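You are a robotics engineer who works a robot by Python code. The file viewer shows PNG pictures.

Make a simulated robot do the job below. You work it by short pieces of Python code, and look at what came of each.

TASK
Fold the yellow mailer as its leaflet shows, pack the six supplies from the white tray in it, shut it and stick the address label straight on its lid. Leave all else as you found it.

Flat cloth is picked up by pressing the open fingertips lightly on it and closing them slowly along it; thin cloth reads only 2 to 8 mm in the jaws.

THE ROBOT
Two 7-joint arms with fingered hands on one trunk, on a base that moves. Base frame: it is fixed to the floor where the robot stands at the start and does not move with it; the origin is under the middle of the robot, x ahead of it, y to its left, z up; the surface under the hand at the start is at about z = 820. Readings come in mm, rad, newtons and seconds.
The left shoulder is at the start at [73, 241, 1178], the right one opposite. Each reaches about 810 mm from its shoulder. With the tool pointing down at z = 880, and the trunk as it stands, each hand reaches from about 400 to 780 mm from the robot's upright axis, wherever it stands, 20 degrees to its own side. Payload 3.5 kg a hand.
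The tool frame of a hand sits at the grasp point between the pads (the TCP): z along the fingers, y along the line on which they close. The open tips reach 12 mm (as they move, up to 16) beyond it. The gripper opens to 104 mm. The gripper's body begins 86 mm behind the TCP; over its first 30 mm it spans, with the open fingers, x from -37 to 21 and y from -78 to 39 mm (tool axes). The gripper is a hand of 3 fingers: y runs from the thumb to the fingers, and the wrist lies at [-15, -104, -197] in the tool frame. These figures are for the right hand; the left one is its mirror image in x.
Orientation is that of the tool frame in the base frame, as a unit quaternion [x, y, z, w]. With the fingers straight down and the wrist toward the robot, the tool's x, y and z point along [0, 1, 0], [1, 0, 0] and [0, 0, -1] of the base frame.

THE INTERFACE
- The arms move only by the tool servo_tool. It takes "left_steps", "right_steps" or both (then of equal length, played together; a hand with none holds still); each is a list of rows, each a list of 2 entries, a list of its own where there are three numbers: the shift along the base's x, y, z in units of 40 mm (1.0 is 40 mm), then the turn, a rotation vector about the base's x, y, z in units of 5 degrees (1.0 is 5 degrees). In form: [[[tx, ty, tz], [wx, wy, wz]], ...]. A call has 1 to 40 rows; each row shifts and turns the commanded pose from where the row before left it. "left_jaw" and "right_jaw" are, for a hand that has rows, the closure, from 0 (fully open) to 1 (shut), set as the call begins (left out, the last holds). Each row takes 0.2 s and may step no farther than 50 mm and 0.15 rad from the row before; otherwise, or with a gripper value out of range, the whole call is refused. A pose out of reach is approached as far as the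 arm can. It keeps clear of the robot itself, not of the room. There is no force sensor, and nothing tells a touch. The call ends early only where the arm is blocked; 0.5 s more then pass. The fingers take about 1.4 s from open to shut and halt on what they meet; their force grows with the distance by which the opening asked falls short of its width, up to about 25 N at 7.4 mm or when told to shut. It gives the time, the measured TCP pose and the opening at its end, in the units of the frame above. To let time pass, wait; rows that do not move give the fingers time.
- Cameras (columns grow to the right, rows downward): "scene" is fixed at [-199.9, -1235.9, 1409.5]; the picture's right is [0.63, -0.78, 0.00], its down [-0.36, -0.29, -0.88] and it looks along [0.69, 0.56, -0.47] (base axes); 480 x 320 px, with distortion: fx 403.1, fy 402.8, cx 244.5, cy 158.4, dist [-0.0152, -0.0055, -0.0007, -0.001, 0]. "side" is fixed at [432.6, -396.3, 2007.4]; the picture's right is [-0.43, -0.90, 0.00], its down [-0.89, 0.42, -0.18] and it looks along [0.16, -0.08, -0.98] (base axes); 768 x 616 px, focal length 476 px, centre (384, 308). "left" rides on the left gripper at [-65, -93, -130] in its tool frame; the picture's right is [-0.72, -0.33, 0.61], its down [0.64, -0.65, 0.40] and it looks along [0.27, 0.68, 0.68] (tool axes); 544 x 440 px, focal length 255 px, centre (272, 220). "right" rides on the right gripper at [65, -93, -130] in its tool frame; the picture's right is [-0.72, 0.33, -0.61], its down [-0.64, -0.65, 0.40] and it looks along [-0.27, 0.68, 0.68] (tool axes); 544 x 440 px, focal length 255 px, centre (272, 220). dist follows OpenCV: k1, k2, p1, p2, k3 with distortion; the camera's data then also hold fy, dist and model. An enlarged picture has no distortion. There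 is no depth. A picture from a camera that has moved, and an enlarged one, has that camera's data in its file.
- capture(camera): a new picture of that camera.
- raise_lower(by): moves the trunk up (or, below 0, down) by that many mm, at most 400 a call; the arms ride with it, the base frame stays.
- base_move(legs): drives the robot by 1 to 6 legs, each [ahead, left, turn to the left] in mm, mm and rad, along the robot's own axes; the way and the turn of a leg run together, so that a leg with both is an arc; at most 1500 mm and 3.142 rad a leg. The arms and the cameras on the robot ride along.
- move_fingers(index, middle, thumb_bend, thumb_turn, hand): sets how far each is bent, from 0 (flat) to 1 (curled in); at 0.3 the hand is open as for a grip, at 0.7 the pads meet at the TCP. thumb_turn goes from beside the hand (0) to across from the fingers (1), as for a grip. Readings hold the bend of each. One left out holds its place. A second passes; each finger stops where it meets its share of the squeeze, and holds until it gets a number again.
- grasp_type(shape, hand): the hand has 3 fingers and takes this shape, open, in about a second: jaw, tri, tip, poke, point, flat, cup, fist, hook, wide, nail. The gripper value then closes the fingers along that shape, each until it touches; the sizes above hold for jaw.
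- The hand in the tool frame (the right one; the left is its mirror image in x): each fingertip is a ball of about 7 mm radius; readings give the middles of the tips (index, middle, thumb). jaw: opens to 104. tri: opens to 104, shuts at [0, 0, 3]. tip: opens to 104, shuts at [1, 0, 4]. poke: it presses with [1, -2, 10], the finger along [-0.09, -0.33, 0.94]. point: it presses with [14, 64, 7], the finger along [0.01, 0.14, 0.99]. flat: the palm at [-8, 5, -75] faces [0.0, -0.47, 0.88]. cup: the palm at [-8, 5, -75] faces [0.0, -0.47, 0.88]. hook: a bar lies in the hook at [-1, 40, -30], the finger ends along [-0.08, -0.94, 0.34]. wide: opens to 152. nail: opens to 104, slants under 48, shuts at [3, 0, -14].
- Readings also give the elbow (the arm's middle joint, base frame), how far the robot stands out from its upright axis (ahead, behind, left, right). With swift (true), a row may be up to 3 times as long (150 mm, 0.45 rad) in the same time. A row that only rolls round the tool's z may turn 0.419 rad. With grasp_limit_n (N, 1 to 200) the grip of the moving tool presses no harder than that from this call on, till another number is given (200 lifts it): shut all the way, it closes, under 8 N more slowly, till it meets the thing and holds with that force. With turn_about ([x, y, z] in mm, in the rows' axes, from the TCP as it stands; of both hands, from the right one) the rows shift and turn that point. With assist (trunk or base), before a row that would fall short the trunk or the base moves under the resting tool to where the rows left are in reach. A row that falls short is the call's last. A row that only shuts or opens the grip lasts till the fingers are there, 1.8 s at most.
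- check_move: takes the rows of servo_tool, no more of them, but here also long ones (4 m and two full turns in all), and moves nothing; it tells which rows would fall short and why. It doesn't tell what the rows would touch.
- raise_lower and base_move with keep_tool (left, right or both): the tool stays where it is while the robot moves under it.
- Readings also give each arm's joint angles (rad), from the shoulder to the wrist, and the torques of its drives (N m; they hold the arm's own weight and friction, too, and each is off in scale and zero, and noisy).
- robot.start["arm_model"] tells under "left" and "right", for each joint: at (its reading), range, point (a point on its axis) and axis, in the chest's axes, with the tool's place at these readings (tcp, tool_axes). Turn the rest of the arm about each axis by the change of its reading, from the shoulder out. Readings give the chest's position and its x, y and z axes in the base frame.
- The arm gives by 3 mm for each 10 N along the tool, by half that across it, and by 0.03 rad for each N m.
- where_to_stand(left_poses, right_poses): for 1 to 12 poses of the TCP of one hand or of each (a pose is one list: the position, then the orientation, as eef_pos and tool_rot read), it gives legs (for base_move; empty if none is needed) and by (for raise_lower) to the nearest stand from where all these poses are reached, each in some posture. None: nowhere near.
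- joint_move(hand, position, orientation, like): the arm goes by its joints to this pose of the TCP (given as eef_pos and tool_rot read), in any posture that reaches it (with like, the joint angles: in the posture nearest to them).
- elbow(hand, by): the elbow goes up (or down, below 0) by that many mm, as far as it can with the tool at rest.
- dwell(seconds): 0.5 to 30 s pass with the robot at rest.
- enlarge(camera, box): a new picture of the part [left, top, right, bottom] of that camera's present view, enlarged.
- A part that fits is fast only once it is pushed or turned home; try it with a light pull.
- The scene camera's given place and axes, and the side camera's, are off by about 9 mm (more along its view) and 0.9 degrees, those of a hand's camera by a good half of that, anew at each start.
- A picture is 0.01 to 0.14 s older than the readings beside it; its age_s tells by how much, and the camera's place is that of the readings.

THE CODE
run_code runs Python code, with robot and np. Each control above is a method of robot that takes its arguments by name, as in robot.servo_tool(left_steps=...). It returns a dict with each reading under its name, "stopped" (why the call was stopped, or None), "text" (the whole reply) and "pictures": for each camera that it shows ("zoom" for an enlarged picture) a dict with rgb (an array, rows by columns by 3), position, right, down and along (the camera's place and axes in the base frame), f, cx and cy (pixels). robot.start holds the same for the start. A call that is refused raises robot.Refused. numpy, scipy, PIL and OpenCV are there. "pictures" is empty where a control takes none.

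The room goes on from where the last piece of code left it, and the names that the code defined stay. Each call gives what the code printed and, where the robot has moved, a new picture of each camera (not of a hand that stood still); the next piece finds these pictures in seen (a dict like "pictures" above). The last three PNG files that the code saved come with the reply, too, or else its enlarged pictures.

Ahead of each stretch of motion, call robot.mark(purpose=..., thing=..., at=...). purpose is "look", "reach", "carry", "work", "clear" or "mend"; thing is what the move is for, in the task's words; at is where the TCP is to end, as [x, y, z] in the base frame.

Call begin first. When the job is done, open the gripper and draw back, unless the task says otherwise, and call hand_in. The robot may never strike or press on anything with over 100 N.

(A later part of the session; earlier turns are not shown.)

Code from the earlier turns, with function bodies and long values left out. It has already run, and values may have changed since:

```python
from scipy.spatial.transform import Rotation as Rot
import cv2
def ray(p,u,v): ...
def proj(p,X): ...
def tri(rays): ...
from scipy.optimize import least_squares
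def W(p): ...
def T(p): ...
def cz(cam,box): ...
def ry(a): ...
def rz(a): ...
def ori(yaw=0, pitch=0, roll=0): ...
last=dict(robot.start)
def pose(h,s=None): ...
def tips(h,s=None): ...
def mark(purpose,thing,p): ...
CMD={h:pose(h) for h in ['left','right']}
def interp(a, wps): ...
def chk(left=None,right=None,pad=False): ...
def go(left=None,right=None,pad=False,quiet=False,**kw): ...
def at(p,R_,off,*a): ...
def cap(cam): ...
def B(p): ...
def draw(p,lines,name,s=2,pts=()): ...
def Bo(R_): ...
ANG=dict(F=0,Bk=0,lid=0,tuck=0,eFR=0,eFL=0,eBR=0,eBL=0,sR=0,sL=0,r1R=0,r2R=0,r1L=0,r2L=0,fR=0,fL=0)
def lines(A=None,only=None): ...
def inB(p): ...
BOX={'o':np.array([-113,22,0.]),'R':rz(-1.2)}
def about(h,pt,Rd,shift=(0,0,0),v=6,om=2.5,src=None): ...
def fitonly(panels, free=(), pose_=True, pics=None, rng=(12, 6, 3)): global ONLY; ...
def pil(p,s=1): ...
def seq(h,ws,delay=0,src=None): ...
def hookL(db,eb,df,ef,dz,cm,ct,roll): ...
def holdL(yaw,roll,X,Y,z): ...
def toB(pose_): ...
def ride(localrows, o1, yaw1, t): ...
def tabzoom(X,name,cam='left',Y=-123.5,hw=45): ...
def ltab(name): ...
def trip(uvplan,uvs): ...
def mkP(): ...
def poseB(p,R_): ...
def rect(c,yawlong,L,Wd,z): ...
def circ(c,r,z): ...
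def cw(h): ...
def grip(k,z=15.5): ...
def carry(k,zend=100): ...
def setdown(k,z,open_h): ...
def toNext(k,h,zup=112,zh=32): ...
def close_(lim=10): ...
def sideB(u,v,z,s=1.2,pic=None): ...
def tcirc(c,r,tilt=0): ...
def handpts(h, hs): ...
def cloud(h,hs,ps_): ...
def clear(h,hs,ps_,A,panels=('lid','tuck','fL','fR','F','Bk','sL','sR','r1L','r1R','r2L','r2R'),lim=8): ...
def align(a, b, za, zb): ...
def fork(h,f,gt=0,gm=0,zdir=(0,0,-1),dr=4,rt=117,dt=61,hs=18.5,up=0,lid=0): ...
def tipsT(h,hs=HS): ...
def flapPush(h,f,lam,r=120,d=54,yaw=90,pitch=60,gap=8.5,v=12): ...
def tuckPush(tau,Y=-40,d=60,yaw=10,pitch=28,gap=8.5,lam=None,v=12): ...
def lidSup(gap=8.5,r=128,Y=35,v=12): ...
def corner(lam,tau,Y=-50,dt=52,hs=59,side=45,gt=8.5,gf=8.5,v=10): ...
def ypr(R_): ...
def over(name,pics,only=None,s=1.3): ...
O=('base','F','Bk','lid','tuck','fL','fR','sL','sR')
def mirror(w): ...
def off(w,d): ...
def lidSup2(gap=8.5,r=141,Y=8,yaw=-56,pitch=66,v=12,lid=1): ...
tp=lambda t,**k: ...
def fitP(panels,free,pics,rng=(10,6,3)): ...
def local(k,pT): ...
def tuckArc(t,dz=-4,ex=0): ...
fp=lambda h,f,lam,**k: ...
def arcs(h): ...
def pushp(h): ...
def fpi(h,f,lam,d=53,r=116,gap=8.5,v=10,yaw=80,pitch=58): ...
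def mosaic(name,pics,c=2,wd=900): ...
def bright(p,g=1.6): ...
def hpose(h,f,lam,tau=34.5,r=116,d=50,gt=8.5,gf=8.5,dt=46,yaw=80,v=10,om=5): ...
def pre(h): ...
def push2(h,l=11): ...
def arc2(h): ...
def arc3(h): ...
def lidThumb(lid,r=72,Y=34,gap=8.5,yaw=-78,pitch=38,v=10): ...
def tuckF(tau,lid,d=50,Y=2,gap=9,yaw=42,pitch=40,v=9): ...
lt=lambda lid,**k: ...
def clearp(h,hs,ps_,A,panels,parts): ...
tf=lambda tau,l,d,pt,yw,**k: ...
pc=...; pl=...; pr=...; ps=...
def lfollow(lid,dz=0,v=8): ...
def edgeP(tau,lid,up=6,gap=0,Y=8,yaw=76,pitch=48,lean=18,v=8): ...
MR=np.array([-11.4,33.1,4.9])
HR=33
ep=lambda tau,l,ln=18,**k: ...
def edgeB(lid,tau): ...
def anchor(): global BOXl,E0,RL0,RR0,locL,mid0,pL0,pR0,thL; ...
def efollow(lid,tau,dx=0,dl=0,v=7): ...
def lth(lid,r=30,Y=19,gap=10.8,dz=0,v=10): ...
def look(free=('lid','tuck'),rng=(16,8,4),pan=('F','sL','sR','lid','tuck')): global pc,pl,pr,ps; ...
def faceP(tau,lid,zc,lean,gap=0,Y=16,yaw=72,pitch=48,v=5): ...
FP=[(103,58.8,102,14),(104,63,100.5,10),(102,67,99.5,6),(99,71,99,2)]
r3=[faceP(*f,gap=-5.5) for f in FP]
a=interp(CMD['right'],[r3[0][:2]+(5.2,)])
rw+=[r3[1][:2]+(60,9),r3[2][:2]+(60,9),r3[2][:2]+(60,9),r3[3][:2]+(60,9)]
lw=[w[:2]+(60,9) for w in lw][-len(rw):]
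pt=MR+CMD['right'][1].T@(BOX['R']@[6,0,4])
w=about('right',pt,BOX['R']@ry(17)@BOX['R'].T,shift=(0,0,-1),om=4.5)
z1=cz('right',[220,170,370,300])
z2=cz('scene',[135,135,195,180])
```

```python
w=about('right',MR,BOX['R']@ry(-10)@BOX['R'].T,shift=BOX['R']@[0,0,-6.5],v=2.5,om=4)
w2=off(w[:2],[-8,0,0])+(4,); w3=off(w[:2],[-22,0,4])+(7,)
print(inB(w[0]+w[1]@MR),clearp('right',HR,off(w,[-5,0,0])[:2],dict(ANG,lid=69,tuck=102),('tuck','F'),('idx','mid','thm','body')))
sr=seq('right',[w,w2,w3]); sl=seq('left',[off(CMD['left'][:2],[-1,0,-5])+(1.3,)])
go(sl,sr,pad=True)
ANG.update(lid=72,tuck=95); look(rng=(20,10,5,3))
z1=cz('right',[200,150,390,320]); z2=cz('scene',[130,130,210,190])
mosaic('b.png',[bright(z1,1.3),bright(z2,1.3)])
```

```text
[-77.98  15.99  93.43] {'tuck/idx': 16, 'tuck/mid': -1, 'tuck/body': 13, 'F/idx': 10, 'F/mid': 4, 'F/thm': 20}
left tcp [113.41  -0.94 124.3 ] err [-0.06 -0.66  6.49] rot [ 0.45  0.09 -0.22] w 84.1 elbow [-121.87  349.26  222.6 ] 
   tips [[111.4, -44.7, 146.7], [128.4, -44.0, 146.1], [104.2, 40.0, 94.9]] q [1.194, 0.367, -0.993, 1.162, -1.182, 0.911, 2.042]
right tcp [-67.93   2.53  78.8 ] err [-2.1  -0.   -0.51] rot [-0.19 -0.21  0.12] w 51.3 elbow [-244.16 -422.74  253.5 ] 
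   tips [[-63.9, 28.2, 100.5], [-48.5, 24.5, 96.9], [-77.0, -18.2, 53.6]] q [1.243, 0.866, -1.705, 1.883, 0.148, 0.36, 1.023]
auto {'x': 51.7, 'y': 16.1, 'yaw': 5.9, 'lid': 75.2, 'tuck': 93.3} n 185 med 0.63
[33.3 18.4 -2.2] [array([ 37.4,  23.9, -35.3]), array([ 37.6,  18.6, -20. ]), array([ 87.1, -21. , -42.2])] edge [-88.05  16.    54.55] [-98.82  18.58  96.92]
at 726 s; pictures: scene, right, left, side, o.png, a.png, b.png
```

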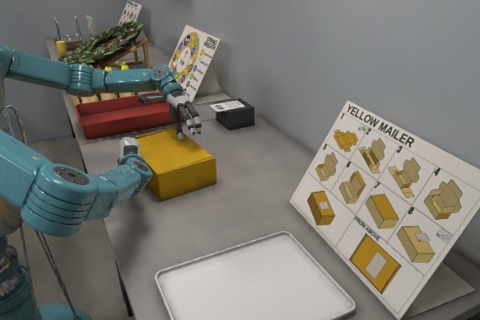

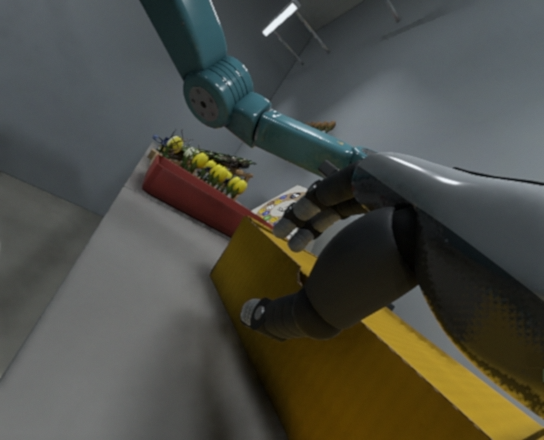

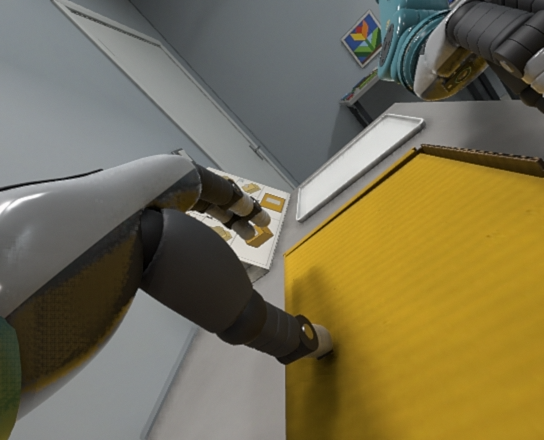

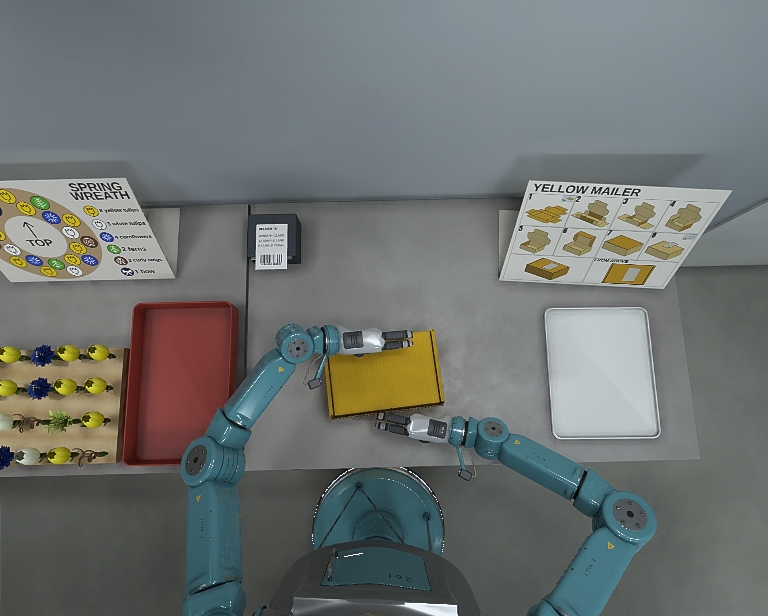

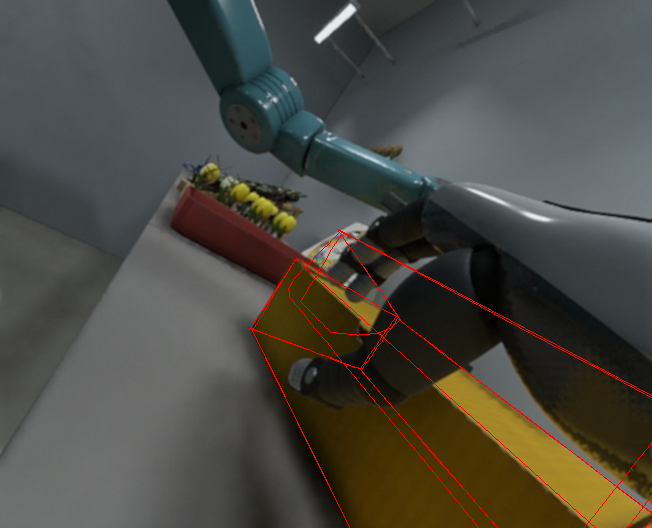

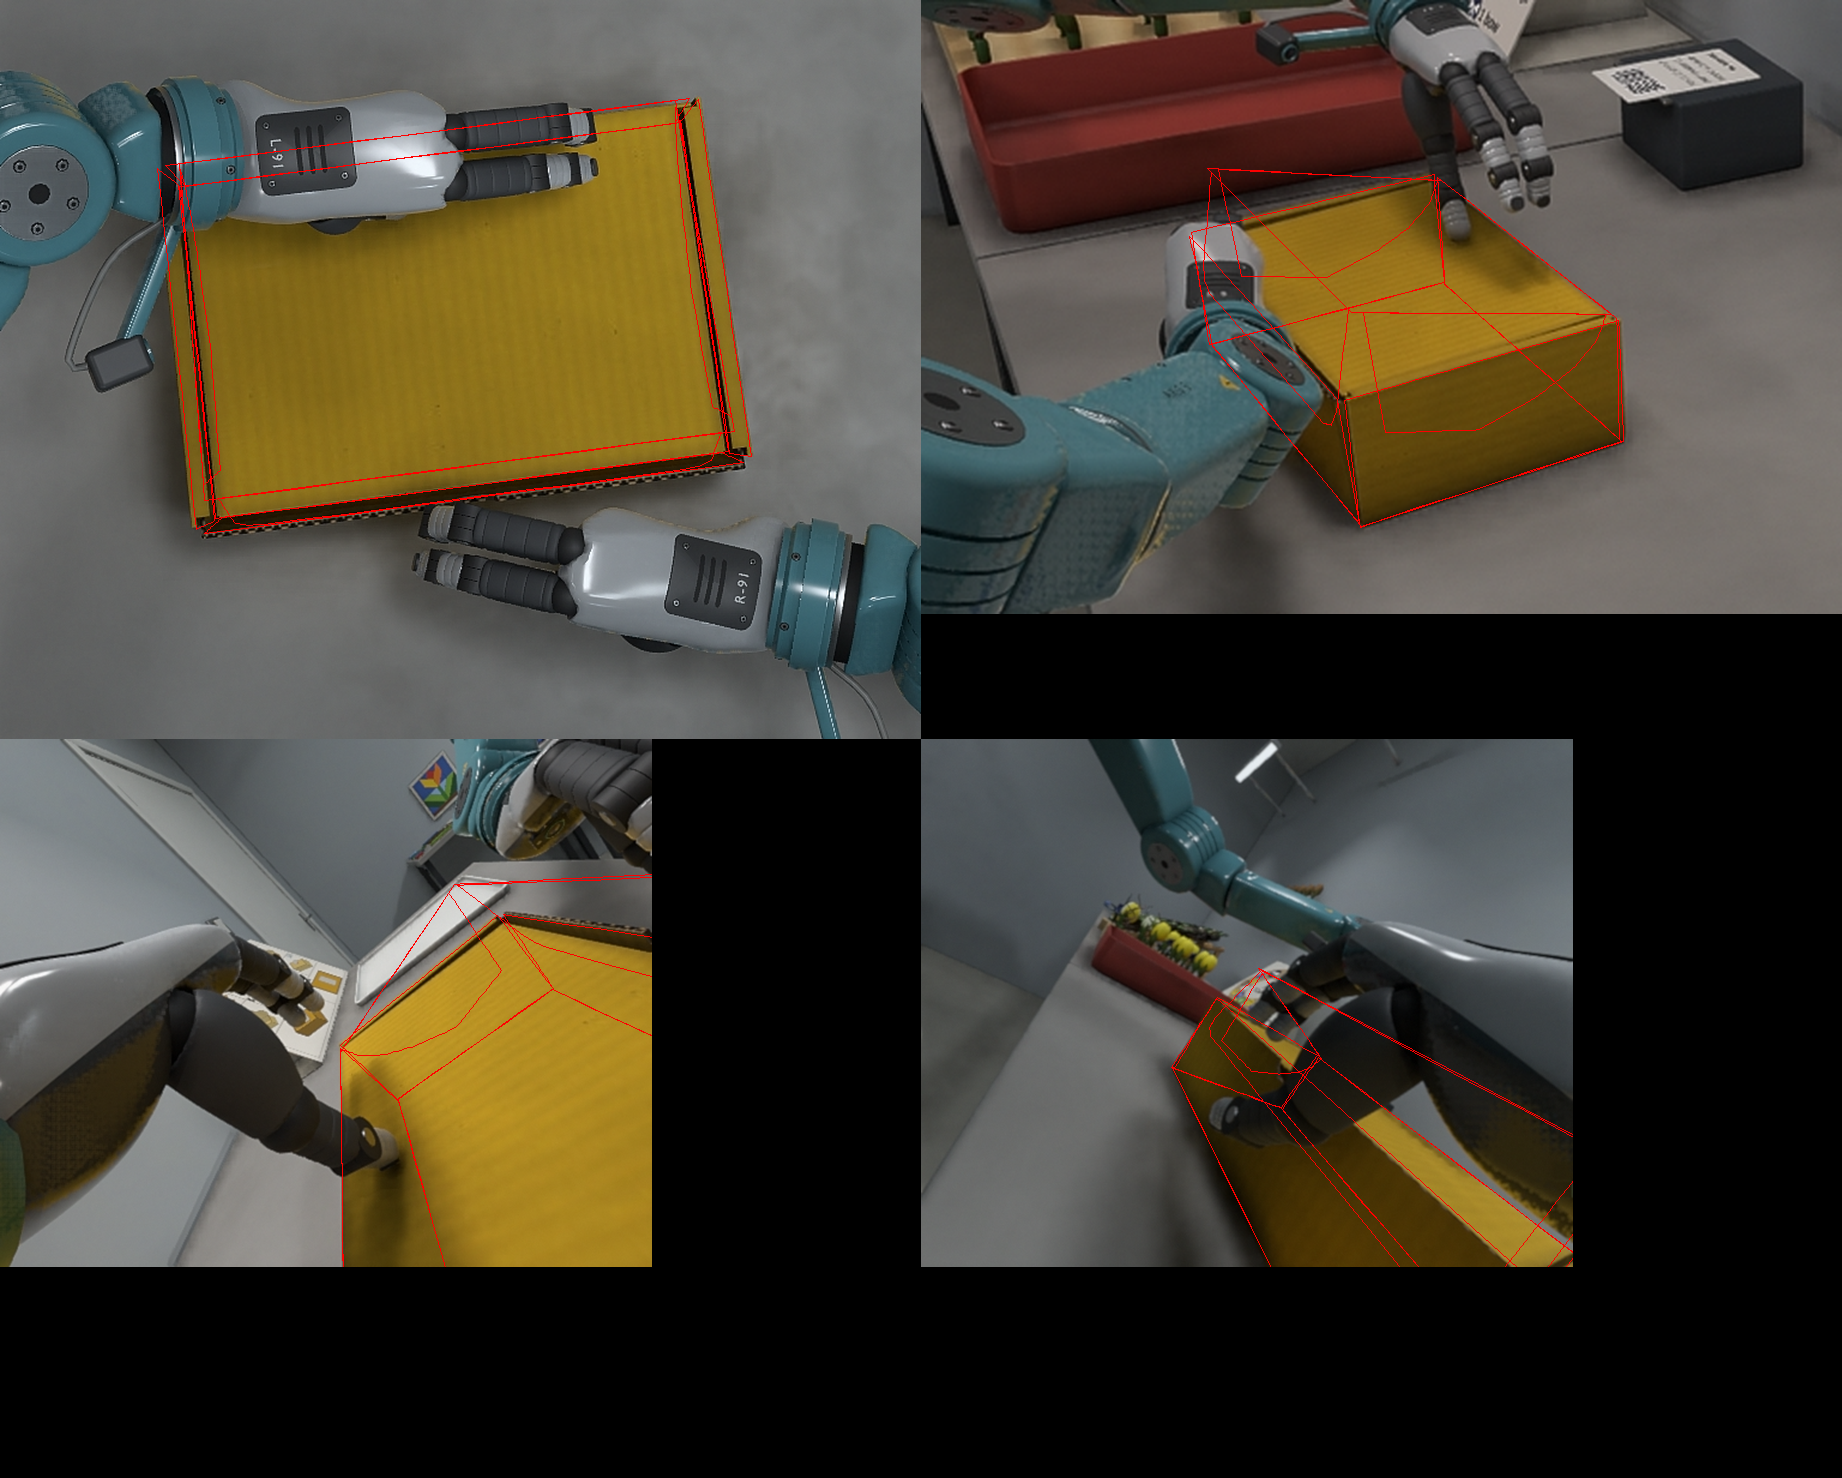

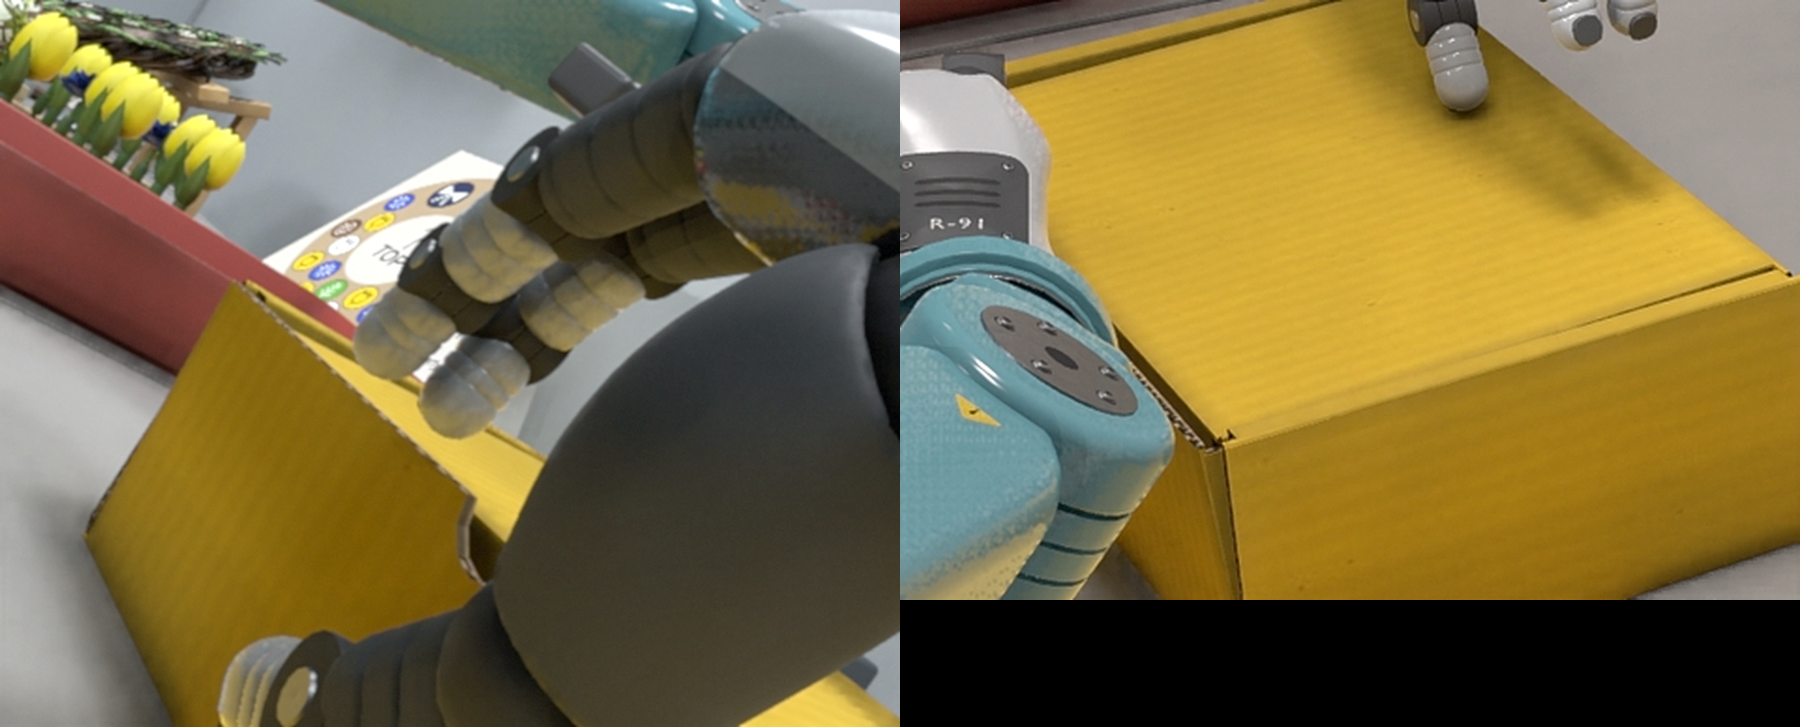

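```python
ANG.update(lid=93,tuck=86); fitonly(('F','sL','sR','lid'),(),pics=[ps,pc,pl,pr],rng=(6,3))
a=cz('scene',[200,88,265,138]); b=cz('side',[235,205,315,280]); c=cz('side',[590,250,675,295]); d=cz('scene',[335,215,420,300]); e=cz('scene',[385,205,465,275]); f_=cz('side',[630,222,705,268])
mosaic('a.png',[bright(a,1.3),bright(b,1.3)]); mosaic('b.png',[pil(c),pil(d),pil(e),pil(f_)])
print([(p['rgb'].shape) for p in (a,b,c,d)])
```

```text
auto {'x': 51.5, 'y': 16.2, 'yaw': 5.8} n 209 med 0.86
[(320, 480, 3), (616, 768, 3), (616, 768, 3), (320, 480, 3)]
at 726 s; pictures: a.png, b.png
```

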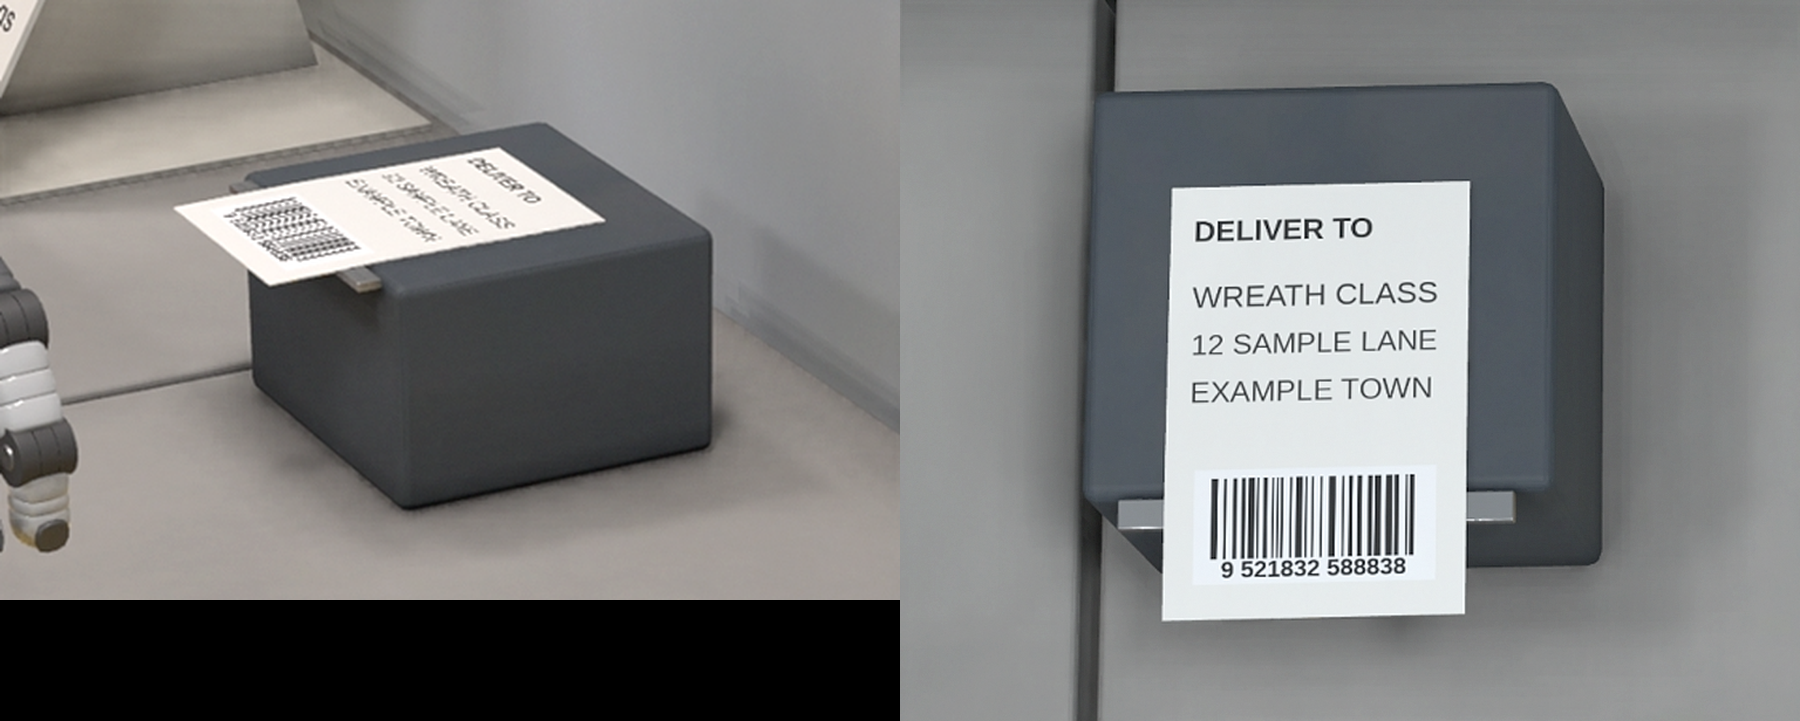

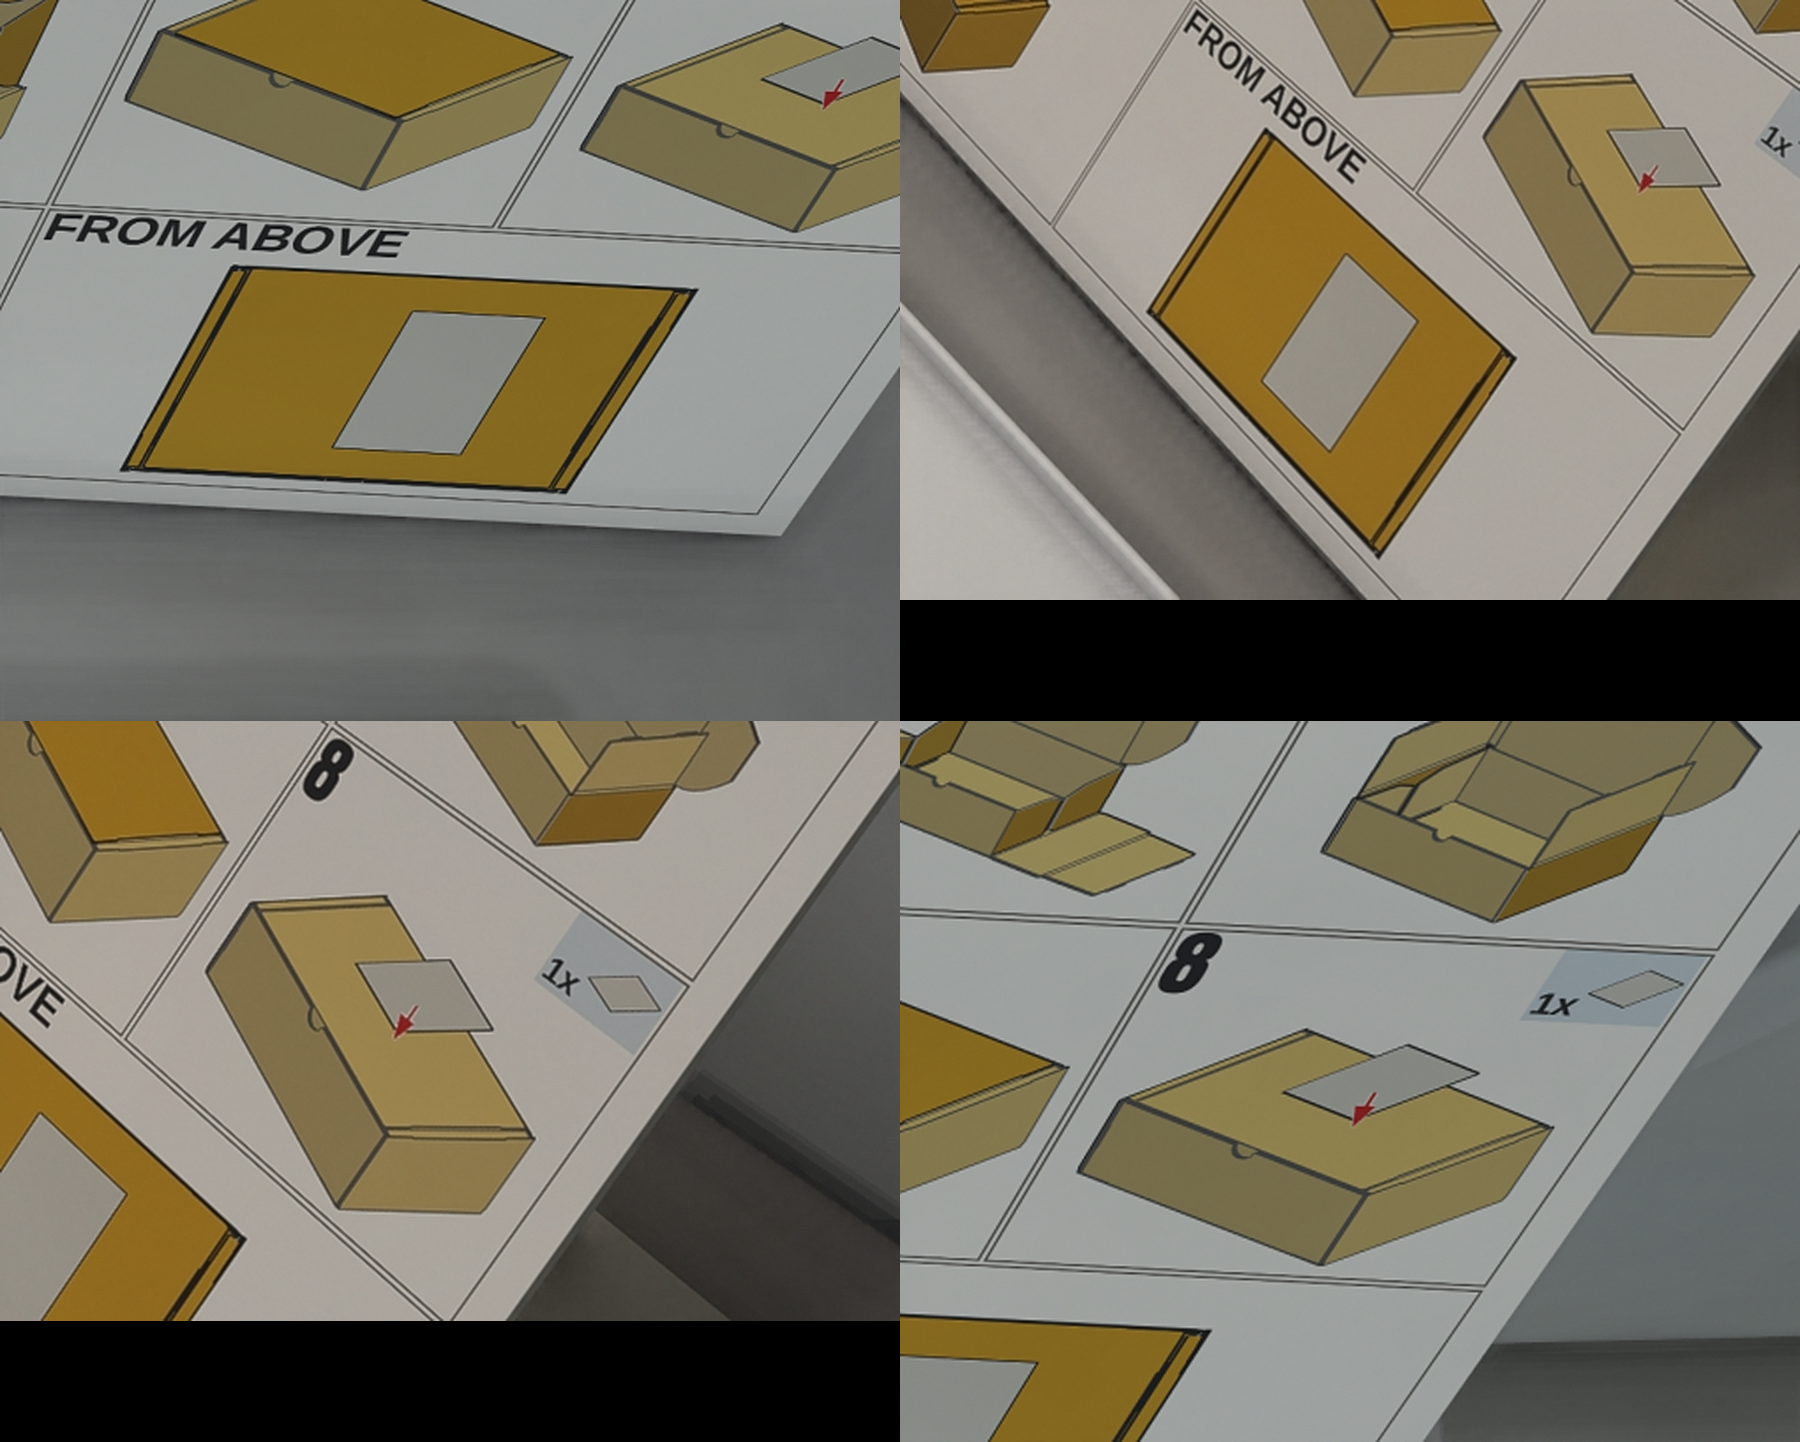

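```python
dst=np.float32([[85.5,132],[85.5,-132],[-85.5,-132],[-85.5,132]])
for src,lab in (([[233,266],[698,290],[566,493],[121,470]],[[411,311],[546,318],[461,455],[332,447]]),([[1266,129],[1516,357],[1379,557],[1147,314]],[[1346,253],[1419,322],[1330,452],[1261,381]])):
    Hh=cv2.getPerspectiveTransform(np.float32(src),dst); q=cv2.perspectiveTransform(np.float32([lab]),Hh)[0]; print(q.round(1).tolist(),q.mean(0))
sa=900/480; sb=900/768
Ls=[(500,148),(606,220),(269,285),(173,208)]; Lt=[(1172,187),(1470,181),(1465,614),(1162,621)]
LAB=[]
for (u,v),(u2,v2) in zip(Ls,Lt):
    X,e=tri([ray(a,u/sa,v/sa),ray(b,(u2-900)/sb,v2/sb)]); LAB.append(T(X)); print(T(X).round(1),e)
LAB=np.array(LAB); print('w',np.linalg.norm(LAB[0]-LAB[1]),np.linalg.norm(LAB[2]-LAB[3]),'l',np.linalg.norm(LAB[1]-LAB[2]),np.linalg.norm(LAB[0]-LAB[3]))
for n,(u,v),(u2,v2) in (('disp FR top',(397,288),(1548,489)),('disp BR top',(712,233),(1553,84)),('disp BL top',(545,123),(1098,94)),('disp FL top',(246,178),(1086,494)),('lip FR',(359,286),(1515,521)),('lip FL',(229,187),(1118,528)),('bot FR',(405,509),(1600,564))):
    X,e=tri([ray(a,u/sa,v/sa),ray(b,(u2-900)/sb,v2/sb)]); print(n,T(X).round(1),e)
```

```text
[[57.400001525878906, 19.200000762939453], [57.29999923706055, -58.0], [-58.0, -58.099998474121094], [-56.79999923706055, 18.399999618530273]] [ -0.02 -19.61]
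[[57.5, 18.700000762939453], [57.0, -58.70000076293945], [-57.5, -57.70000076293945], [-57.29999923706055, 19.0]] [ -0.07 -19.68]
[420.6 316.9  75.9] [0.0, 0.0]
[420.3 241.   76. ] [0.1, 0.1]
[306.7 241.4  74.8] [0.2, 0.2]
[306.8 317.2  74.9] [0.2, 0.2]
w 75.91334937471152 75.88189694685441 l 113.64809577363992 113.83334710296843
disp FR top [339.1 220.7  74.9] [0.3, 0.3]
disp BR top [446.7 220.5  73.9] [0.1, 0.1]
disp BL top [446.8 337.   74. ] [0.0, 0.0]
disp FL top [340.7 337.8  72.7] [0.4, 0.4]
lip FR [330.8 229.1  74.3] [0.0, 0.0]
lip FL [331.2 329.2  74. ] [0.5, 0.5]
bot FR [339.5 220.1   2.7] [0.3, 0.3]
at 726 s; pictures: none, as the robot has not moved
```

```python
BOX['o']=np.array([51.5,16.2,0]); BOX['R']=rz(5.8); ANG.update(lid=92,tuck=86,Bk=88.6)
def palmup(psi,alpha=0,yaw=0):
    z=rz(-psi)@[1,0,0]; y=np.array([0,0,-1.]); return rz(yaw)@ry(alpha)@np.c_[np.cross(y,z),y,z]
PSI=15; RG=palmup(PSI); PIN=np.array([0,-0.5,3.5])
GP=np.array([318.,279,74])
pre_=at(GP+[-48,10,3],RG,PIN,25)
pL,RL=CMD['left'][:2]
from scipy.spatial.transform import Slerp
sl_=Slerp([0,1],Rot.from_matrix([RL,RG])); print('angle',np.degrees(np.linalg.norm(Rot.from_matrix(RG@RL.T).as_rotvec())))
l1=[(pL+[0,0,22],RL,11),(np.array([150,70,175.]),sl_(.25).as_matrix(),35),(np.array([215,200,150.]),sl_(.68).as_matrix(),35),(np.array([250,275,100.]),sl_(.95).as_matrix(),30),pre_]
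for w_ in interp(CMD['left'],l1): print(w_[0].round(),(w_[0]+w_[1]@[15,-104,-197]).round(),clear('left',30,w_,ANG,lim=20))
grab=at(GP,RG,PIN,15)
Rpl=palmup(PSI,22,5.8); place=at(B([57-103*np.cos(np.radians(22)),-19.7,85+103*np.sin(np.radians(22))]),Rpl,PIN)
print('place',clear('left',8,place[:2],ANG,lim=20),(place[0]+place[1]@[15,-104,-197]).round())
chk(l1+[grab]); chk(l1+[grab,at(GP+[-50,0,70],RG,PIN),off(place,[0,0,50]),place])
```

```text
angle 148.06143543651794
[113.  -0. 129.] [109. 193. 241.] ['lid/thm0.0 19']
[113.  -0. 140.] [109. 193. 252.] []
[121.  14. 147.] [116. 198. 273.] []
[128.  28. 154.] [121. 202. 293.] []
[135.  42. 161.] [124. 206. 312.] []
[143.  56. 168.] [126. 209. 330.] []
[150.  70. 175.] [126. 211. 346.] []
[157.  84. 172.] [125. 214. 351.] []
[164.  99. 169.] [123. 217. 354.] []
[172. 113. 167.] [120. 221. 356.] []
[179. 128. 164.] [116. 224. 355.] []
[186. 142. 161.] [112. 228. 353.] []
[193. 157. 158.] [107. 233. 350.] []
[201. 171. 156.] [101. 238. 344.] []
[208. 186. 153.] [ 96. 244. 337.] []
[215. 200. 150.] [ 91. 251. 328.] []
[221. 212. 142.] [ 85. 258. 313.] []
[227. 225. 133.] [ 79. 266. 296.] []
[232. 238. 125.] [ 74. 275. 278.] []
[238. 250. 117.] [ 70. 286. 259.] []
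[244. 262. 108.] [ 66. 297. 239.] []
[250. 275. 100.] [ 64. 310. 218.] []
[258. 282.  88.] [ 68. 318. 199.] []
[267. 290.  76.] [ 72. 326. 180.] ['table/idx2.0 16']
place ['lid/idx2.0 8', 'tuck/idx2.0 10', 'F/idx2.0 9'] [-132.   15.  294.]
28 rows: every row is in reach
44 rows: every row is in reach
at 726 s; pictures: scene, side
```

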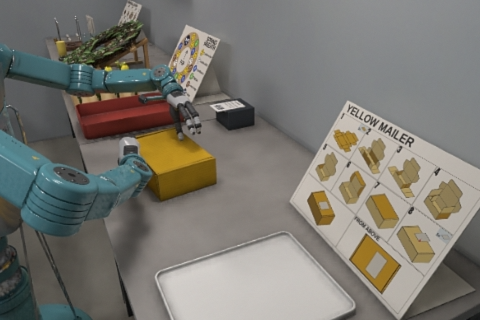

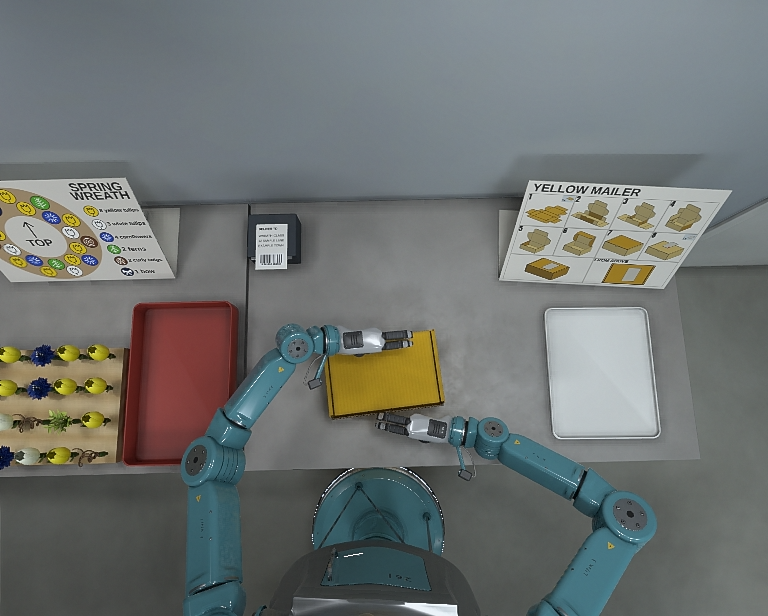

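```python
pR,RR=CMD['right'][:2]; THR=np.array(last['right_fingertips'][2])
RP=Bo(ori(80,30))
standby=at(B([48,-75,135]),RP,THR,30)
r1=[(pR+[-8,-8,55],RR,28),(pR+[20,-50,90],Rot.from_matrix([RR,RP]).mean().as_matrix(),30),standby]
for w_ in interp(CMD['right'],r1): print(inB(w_[0]).round(),clear('right',33,w_,ANG,lim=20),end='; ')
sl=seq('left',l1); sr=seq('right',r1,delay=4)
if chk(sl,sr,pad=True):
    mark('reach','address label',grab[0])
    go(sl,sr,pad=True,left_jaw=0.68)
    print(last['left_fingertips'])
    pl=cap('left'); pc=cz('scene',[120,90,260,215]); ps=cz('side',[290,310,480,460]); zl=cz('left',[150,100,450,340])
    draw(zl,[np.r_[LAB,LAB[:1]]],'b.png',2)
    mosaic('a.png',[pil(pc),pil(ps)])
```

```text
[-121.   -4.   98.] []; [-124.   -7.  116.] []; [-127.   -9.  134.] []; [-119.  -24.  146.] []; [-111.  -39.  158.] []; [-103.  -54.  169.] []; [-77. -52. 167.] []; [-51. -51. 164.] []; [-25. -50. 162.] []; [  1. -49. 159.] []; [ 27. -48. 156.] []; [ 53. -47. 154.] []; 24 rows: every row is in reach
left tcp [264.89 290.55  75.2 ] err [-1.73  0.64 -1.3 ] rot [-0.11 -0.01  0.03] w 31.9 elbow [-161.31  464.49  256.  ] 
   tips [[270.1, 295.2, 51.1], [266.0, 278.6, 51.0], [267.6, 289.8, 100.2]] q [1.276, 0.791, -1.445, 1.337, -2.468, 0.504, 0.801]
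right tcp [107.12 -24.48 150.8 ] err [-1.98  1.   -3.01] rot [-0.1  -0.1   0.45] w 51.3 elbow [-139.01 -317.21  354.  ] 
   tips [[103.8, 6.4, 164.4], [120.0, 5.0, 163.2], [105.1, -52.6, 132.0]] q [1.761, 0.415, -2.004, 1.023, -0.007, 0.944, 1.44]
[[-5.9, 24.1, 3.8], [11.2, 24.2, 4.1], [0.1, -25.0, 2.8]]
at 731 s; pictures: scene, right, left, side, b.png, a.png
```

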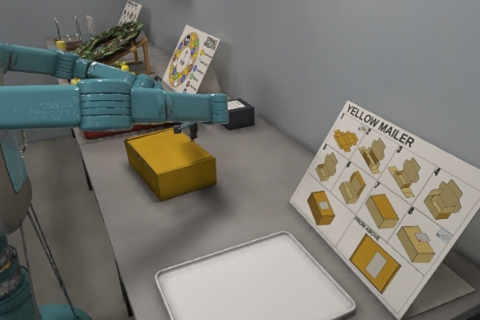

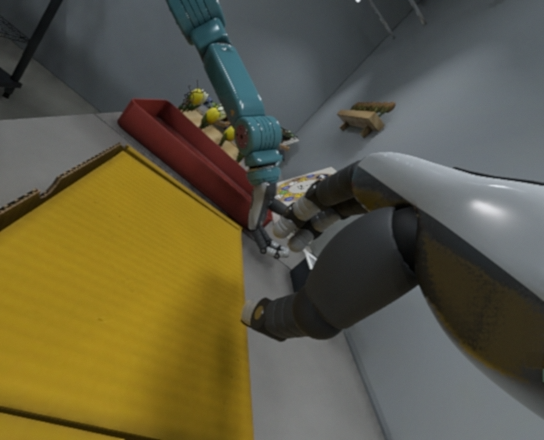

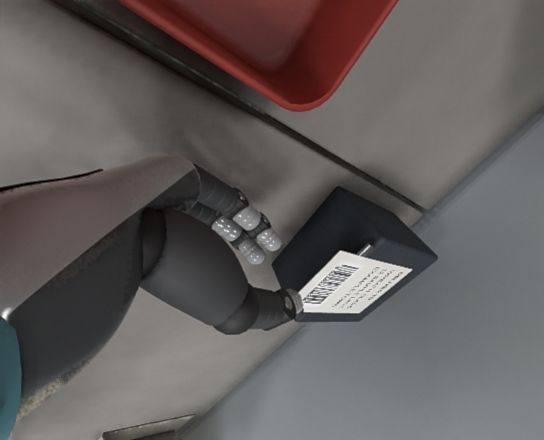

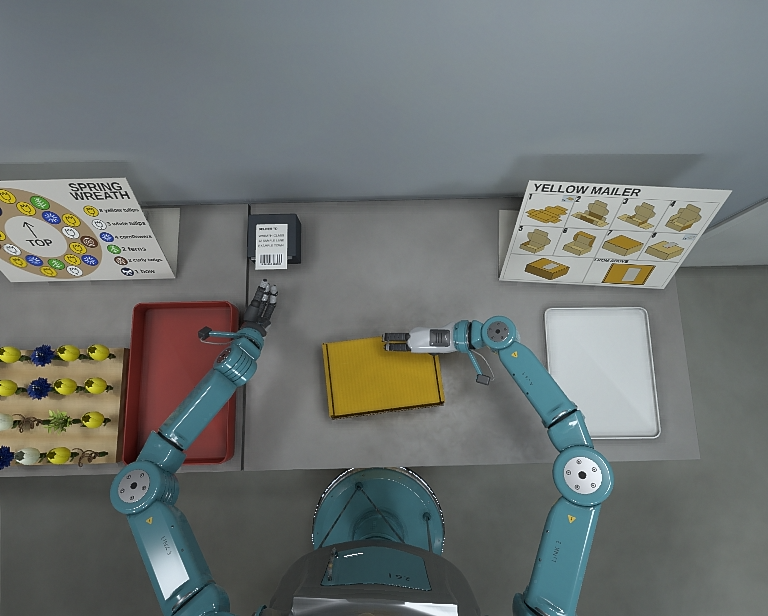

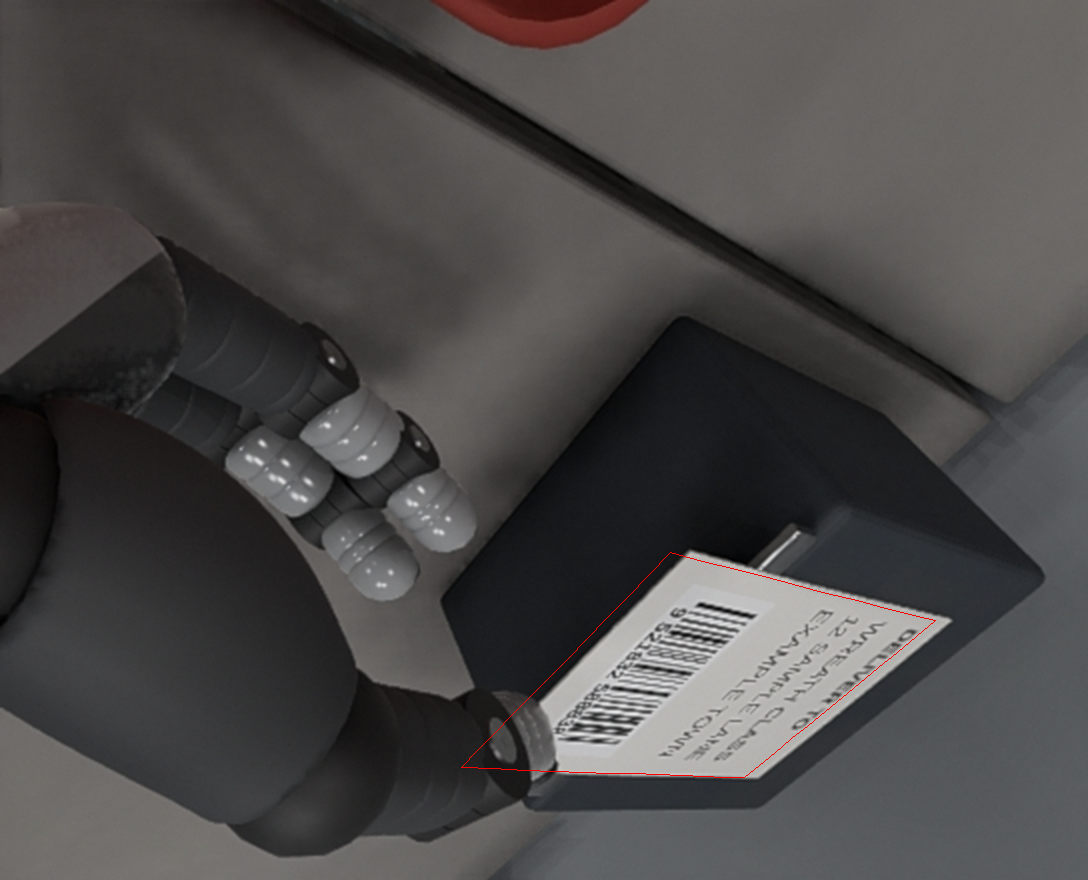

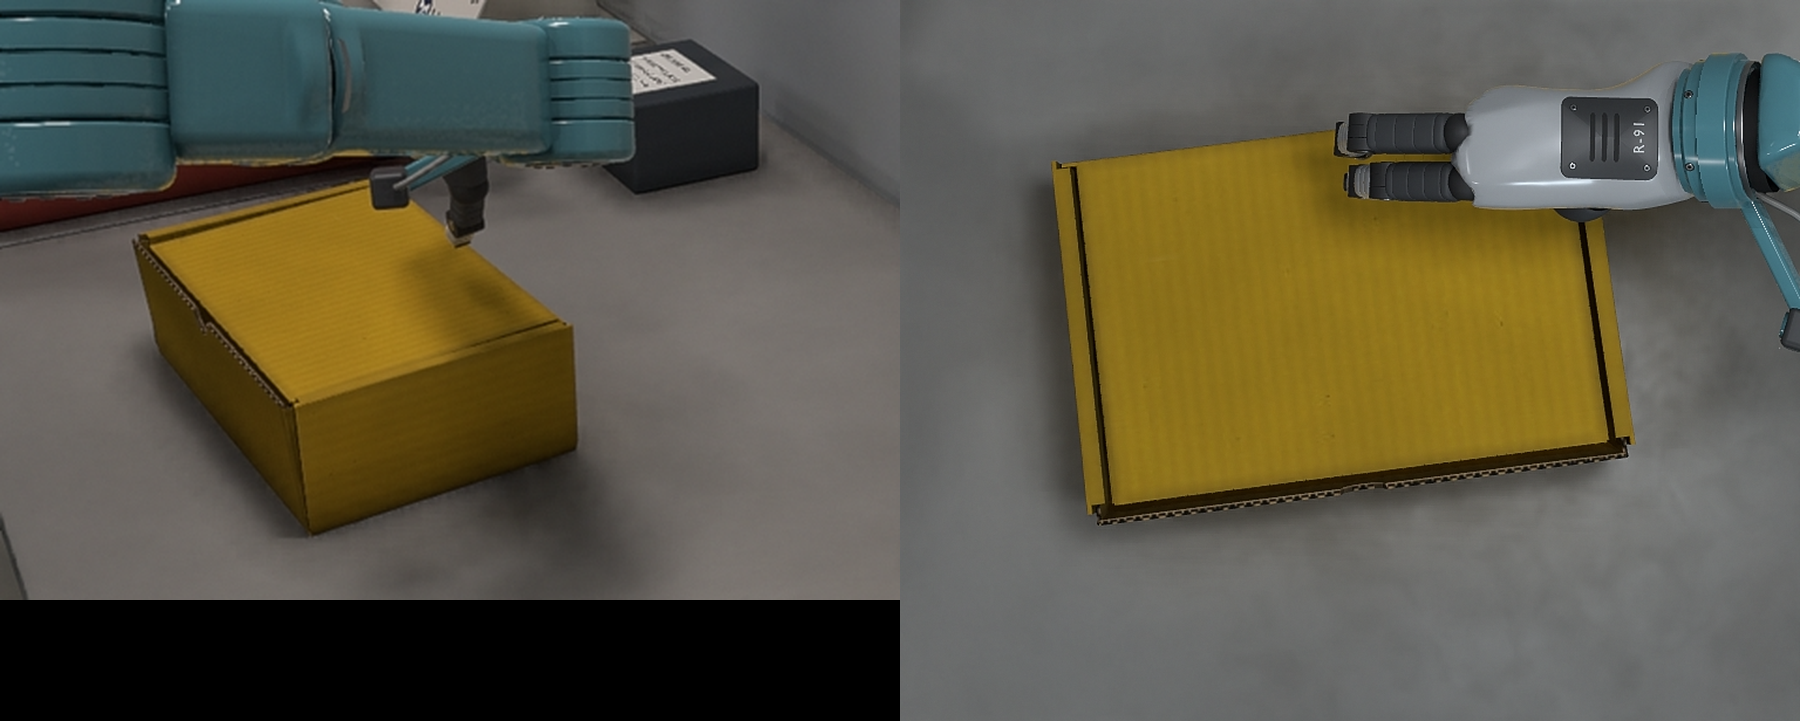

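```python
uv=np.array([(951,620),(755,778),(690,551)])/2  # far-left, far-right, near-left
def labc(x): 
    return np.array([np.array([x[0],x[1],x[2]])+rz(x[3])@v for v in ([57,38,0],[57,-38,0],[-57,-38,0],[-57,38,0])])
def res(x): return np.concatenate([proj(zl,W(c))-u for c,u in zip(labc(x)[[0,1,3]],uv)])
S=least_squares(res,[363,279,74,0]); print(S.x,S.fun.round(2))
for (u,v),(u2,v2),(u3,v3) in zip(uv,np.array(Lt)[[0,1,3]],np.array(Ls)[[0,1,3]]):
    X,e=tri([ray(zl,u,v),ray(b,(u2-900)/sb,v2/sb)]); X2,e2=tri([ray(zl,u,v),ray(a,u3/sa,v3/sa)]); print(T(X).round(1),e,T(X2).round(1),e2)
# fingertips in the two cameras
zs=cz('side',[235,245,315,320])
draw(zs,[np.r_[LAB,LAB[:1]]],'a.png',1.3,pts=tips('left'))
draw(zl,[np.r_[labc(S.x),labc(S.x)[:1]]],'b.png',2,pts=list(tips('left'))+[np.array([340,337.5,0.]),np.array([340,220.5,0.])])
```

```text
[362.58 282.95  78.35  -0.39] [ 0.01 -0.42 -0.2   0.18  0.12  0.19]
[421.1 318.3  77.2] [1.8, 1.8] [422.2 319.4  76.3] [1.3, 1.3]
[421.  242.2  76.9] [1.6, 1.6] [421.8 243.   76.3] [1.1, 1.1]
[308.  318.5  75.6] [1.8, 1.8] [308.3 319.7  75.1] [1.4, 1.4]
at 731 s; pictures: a.png, b.png
```

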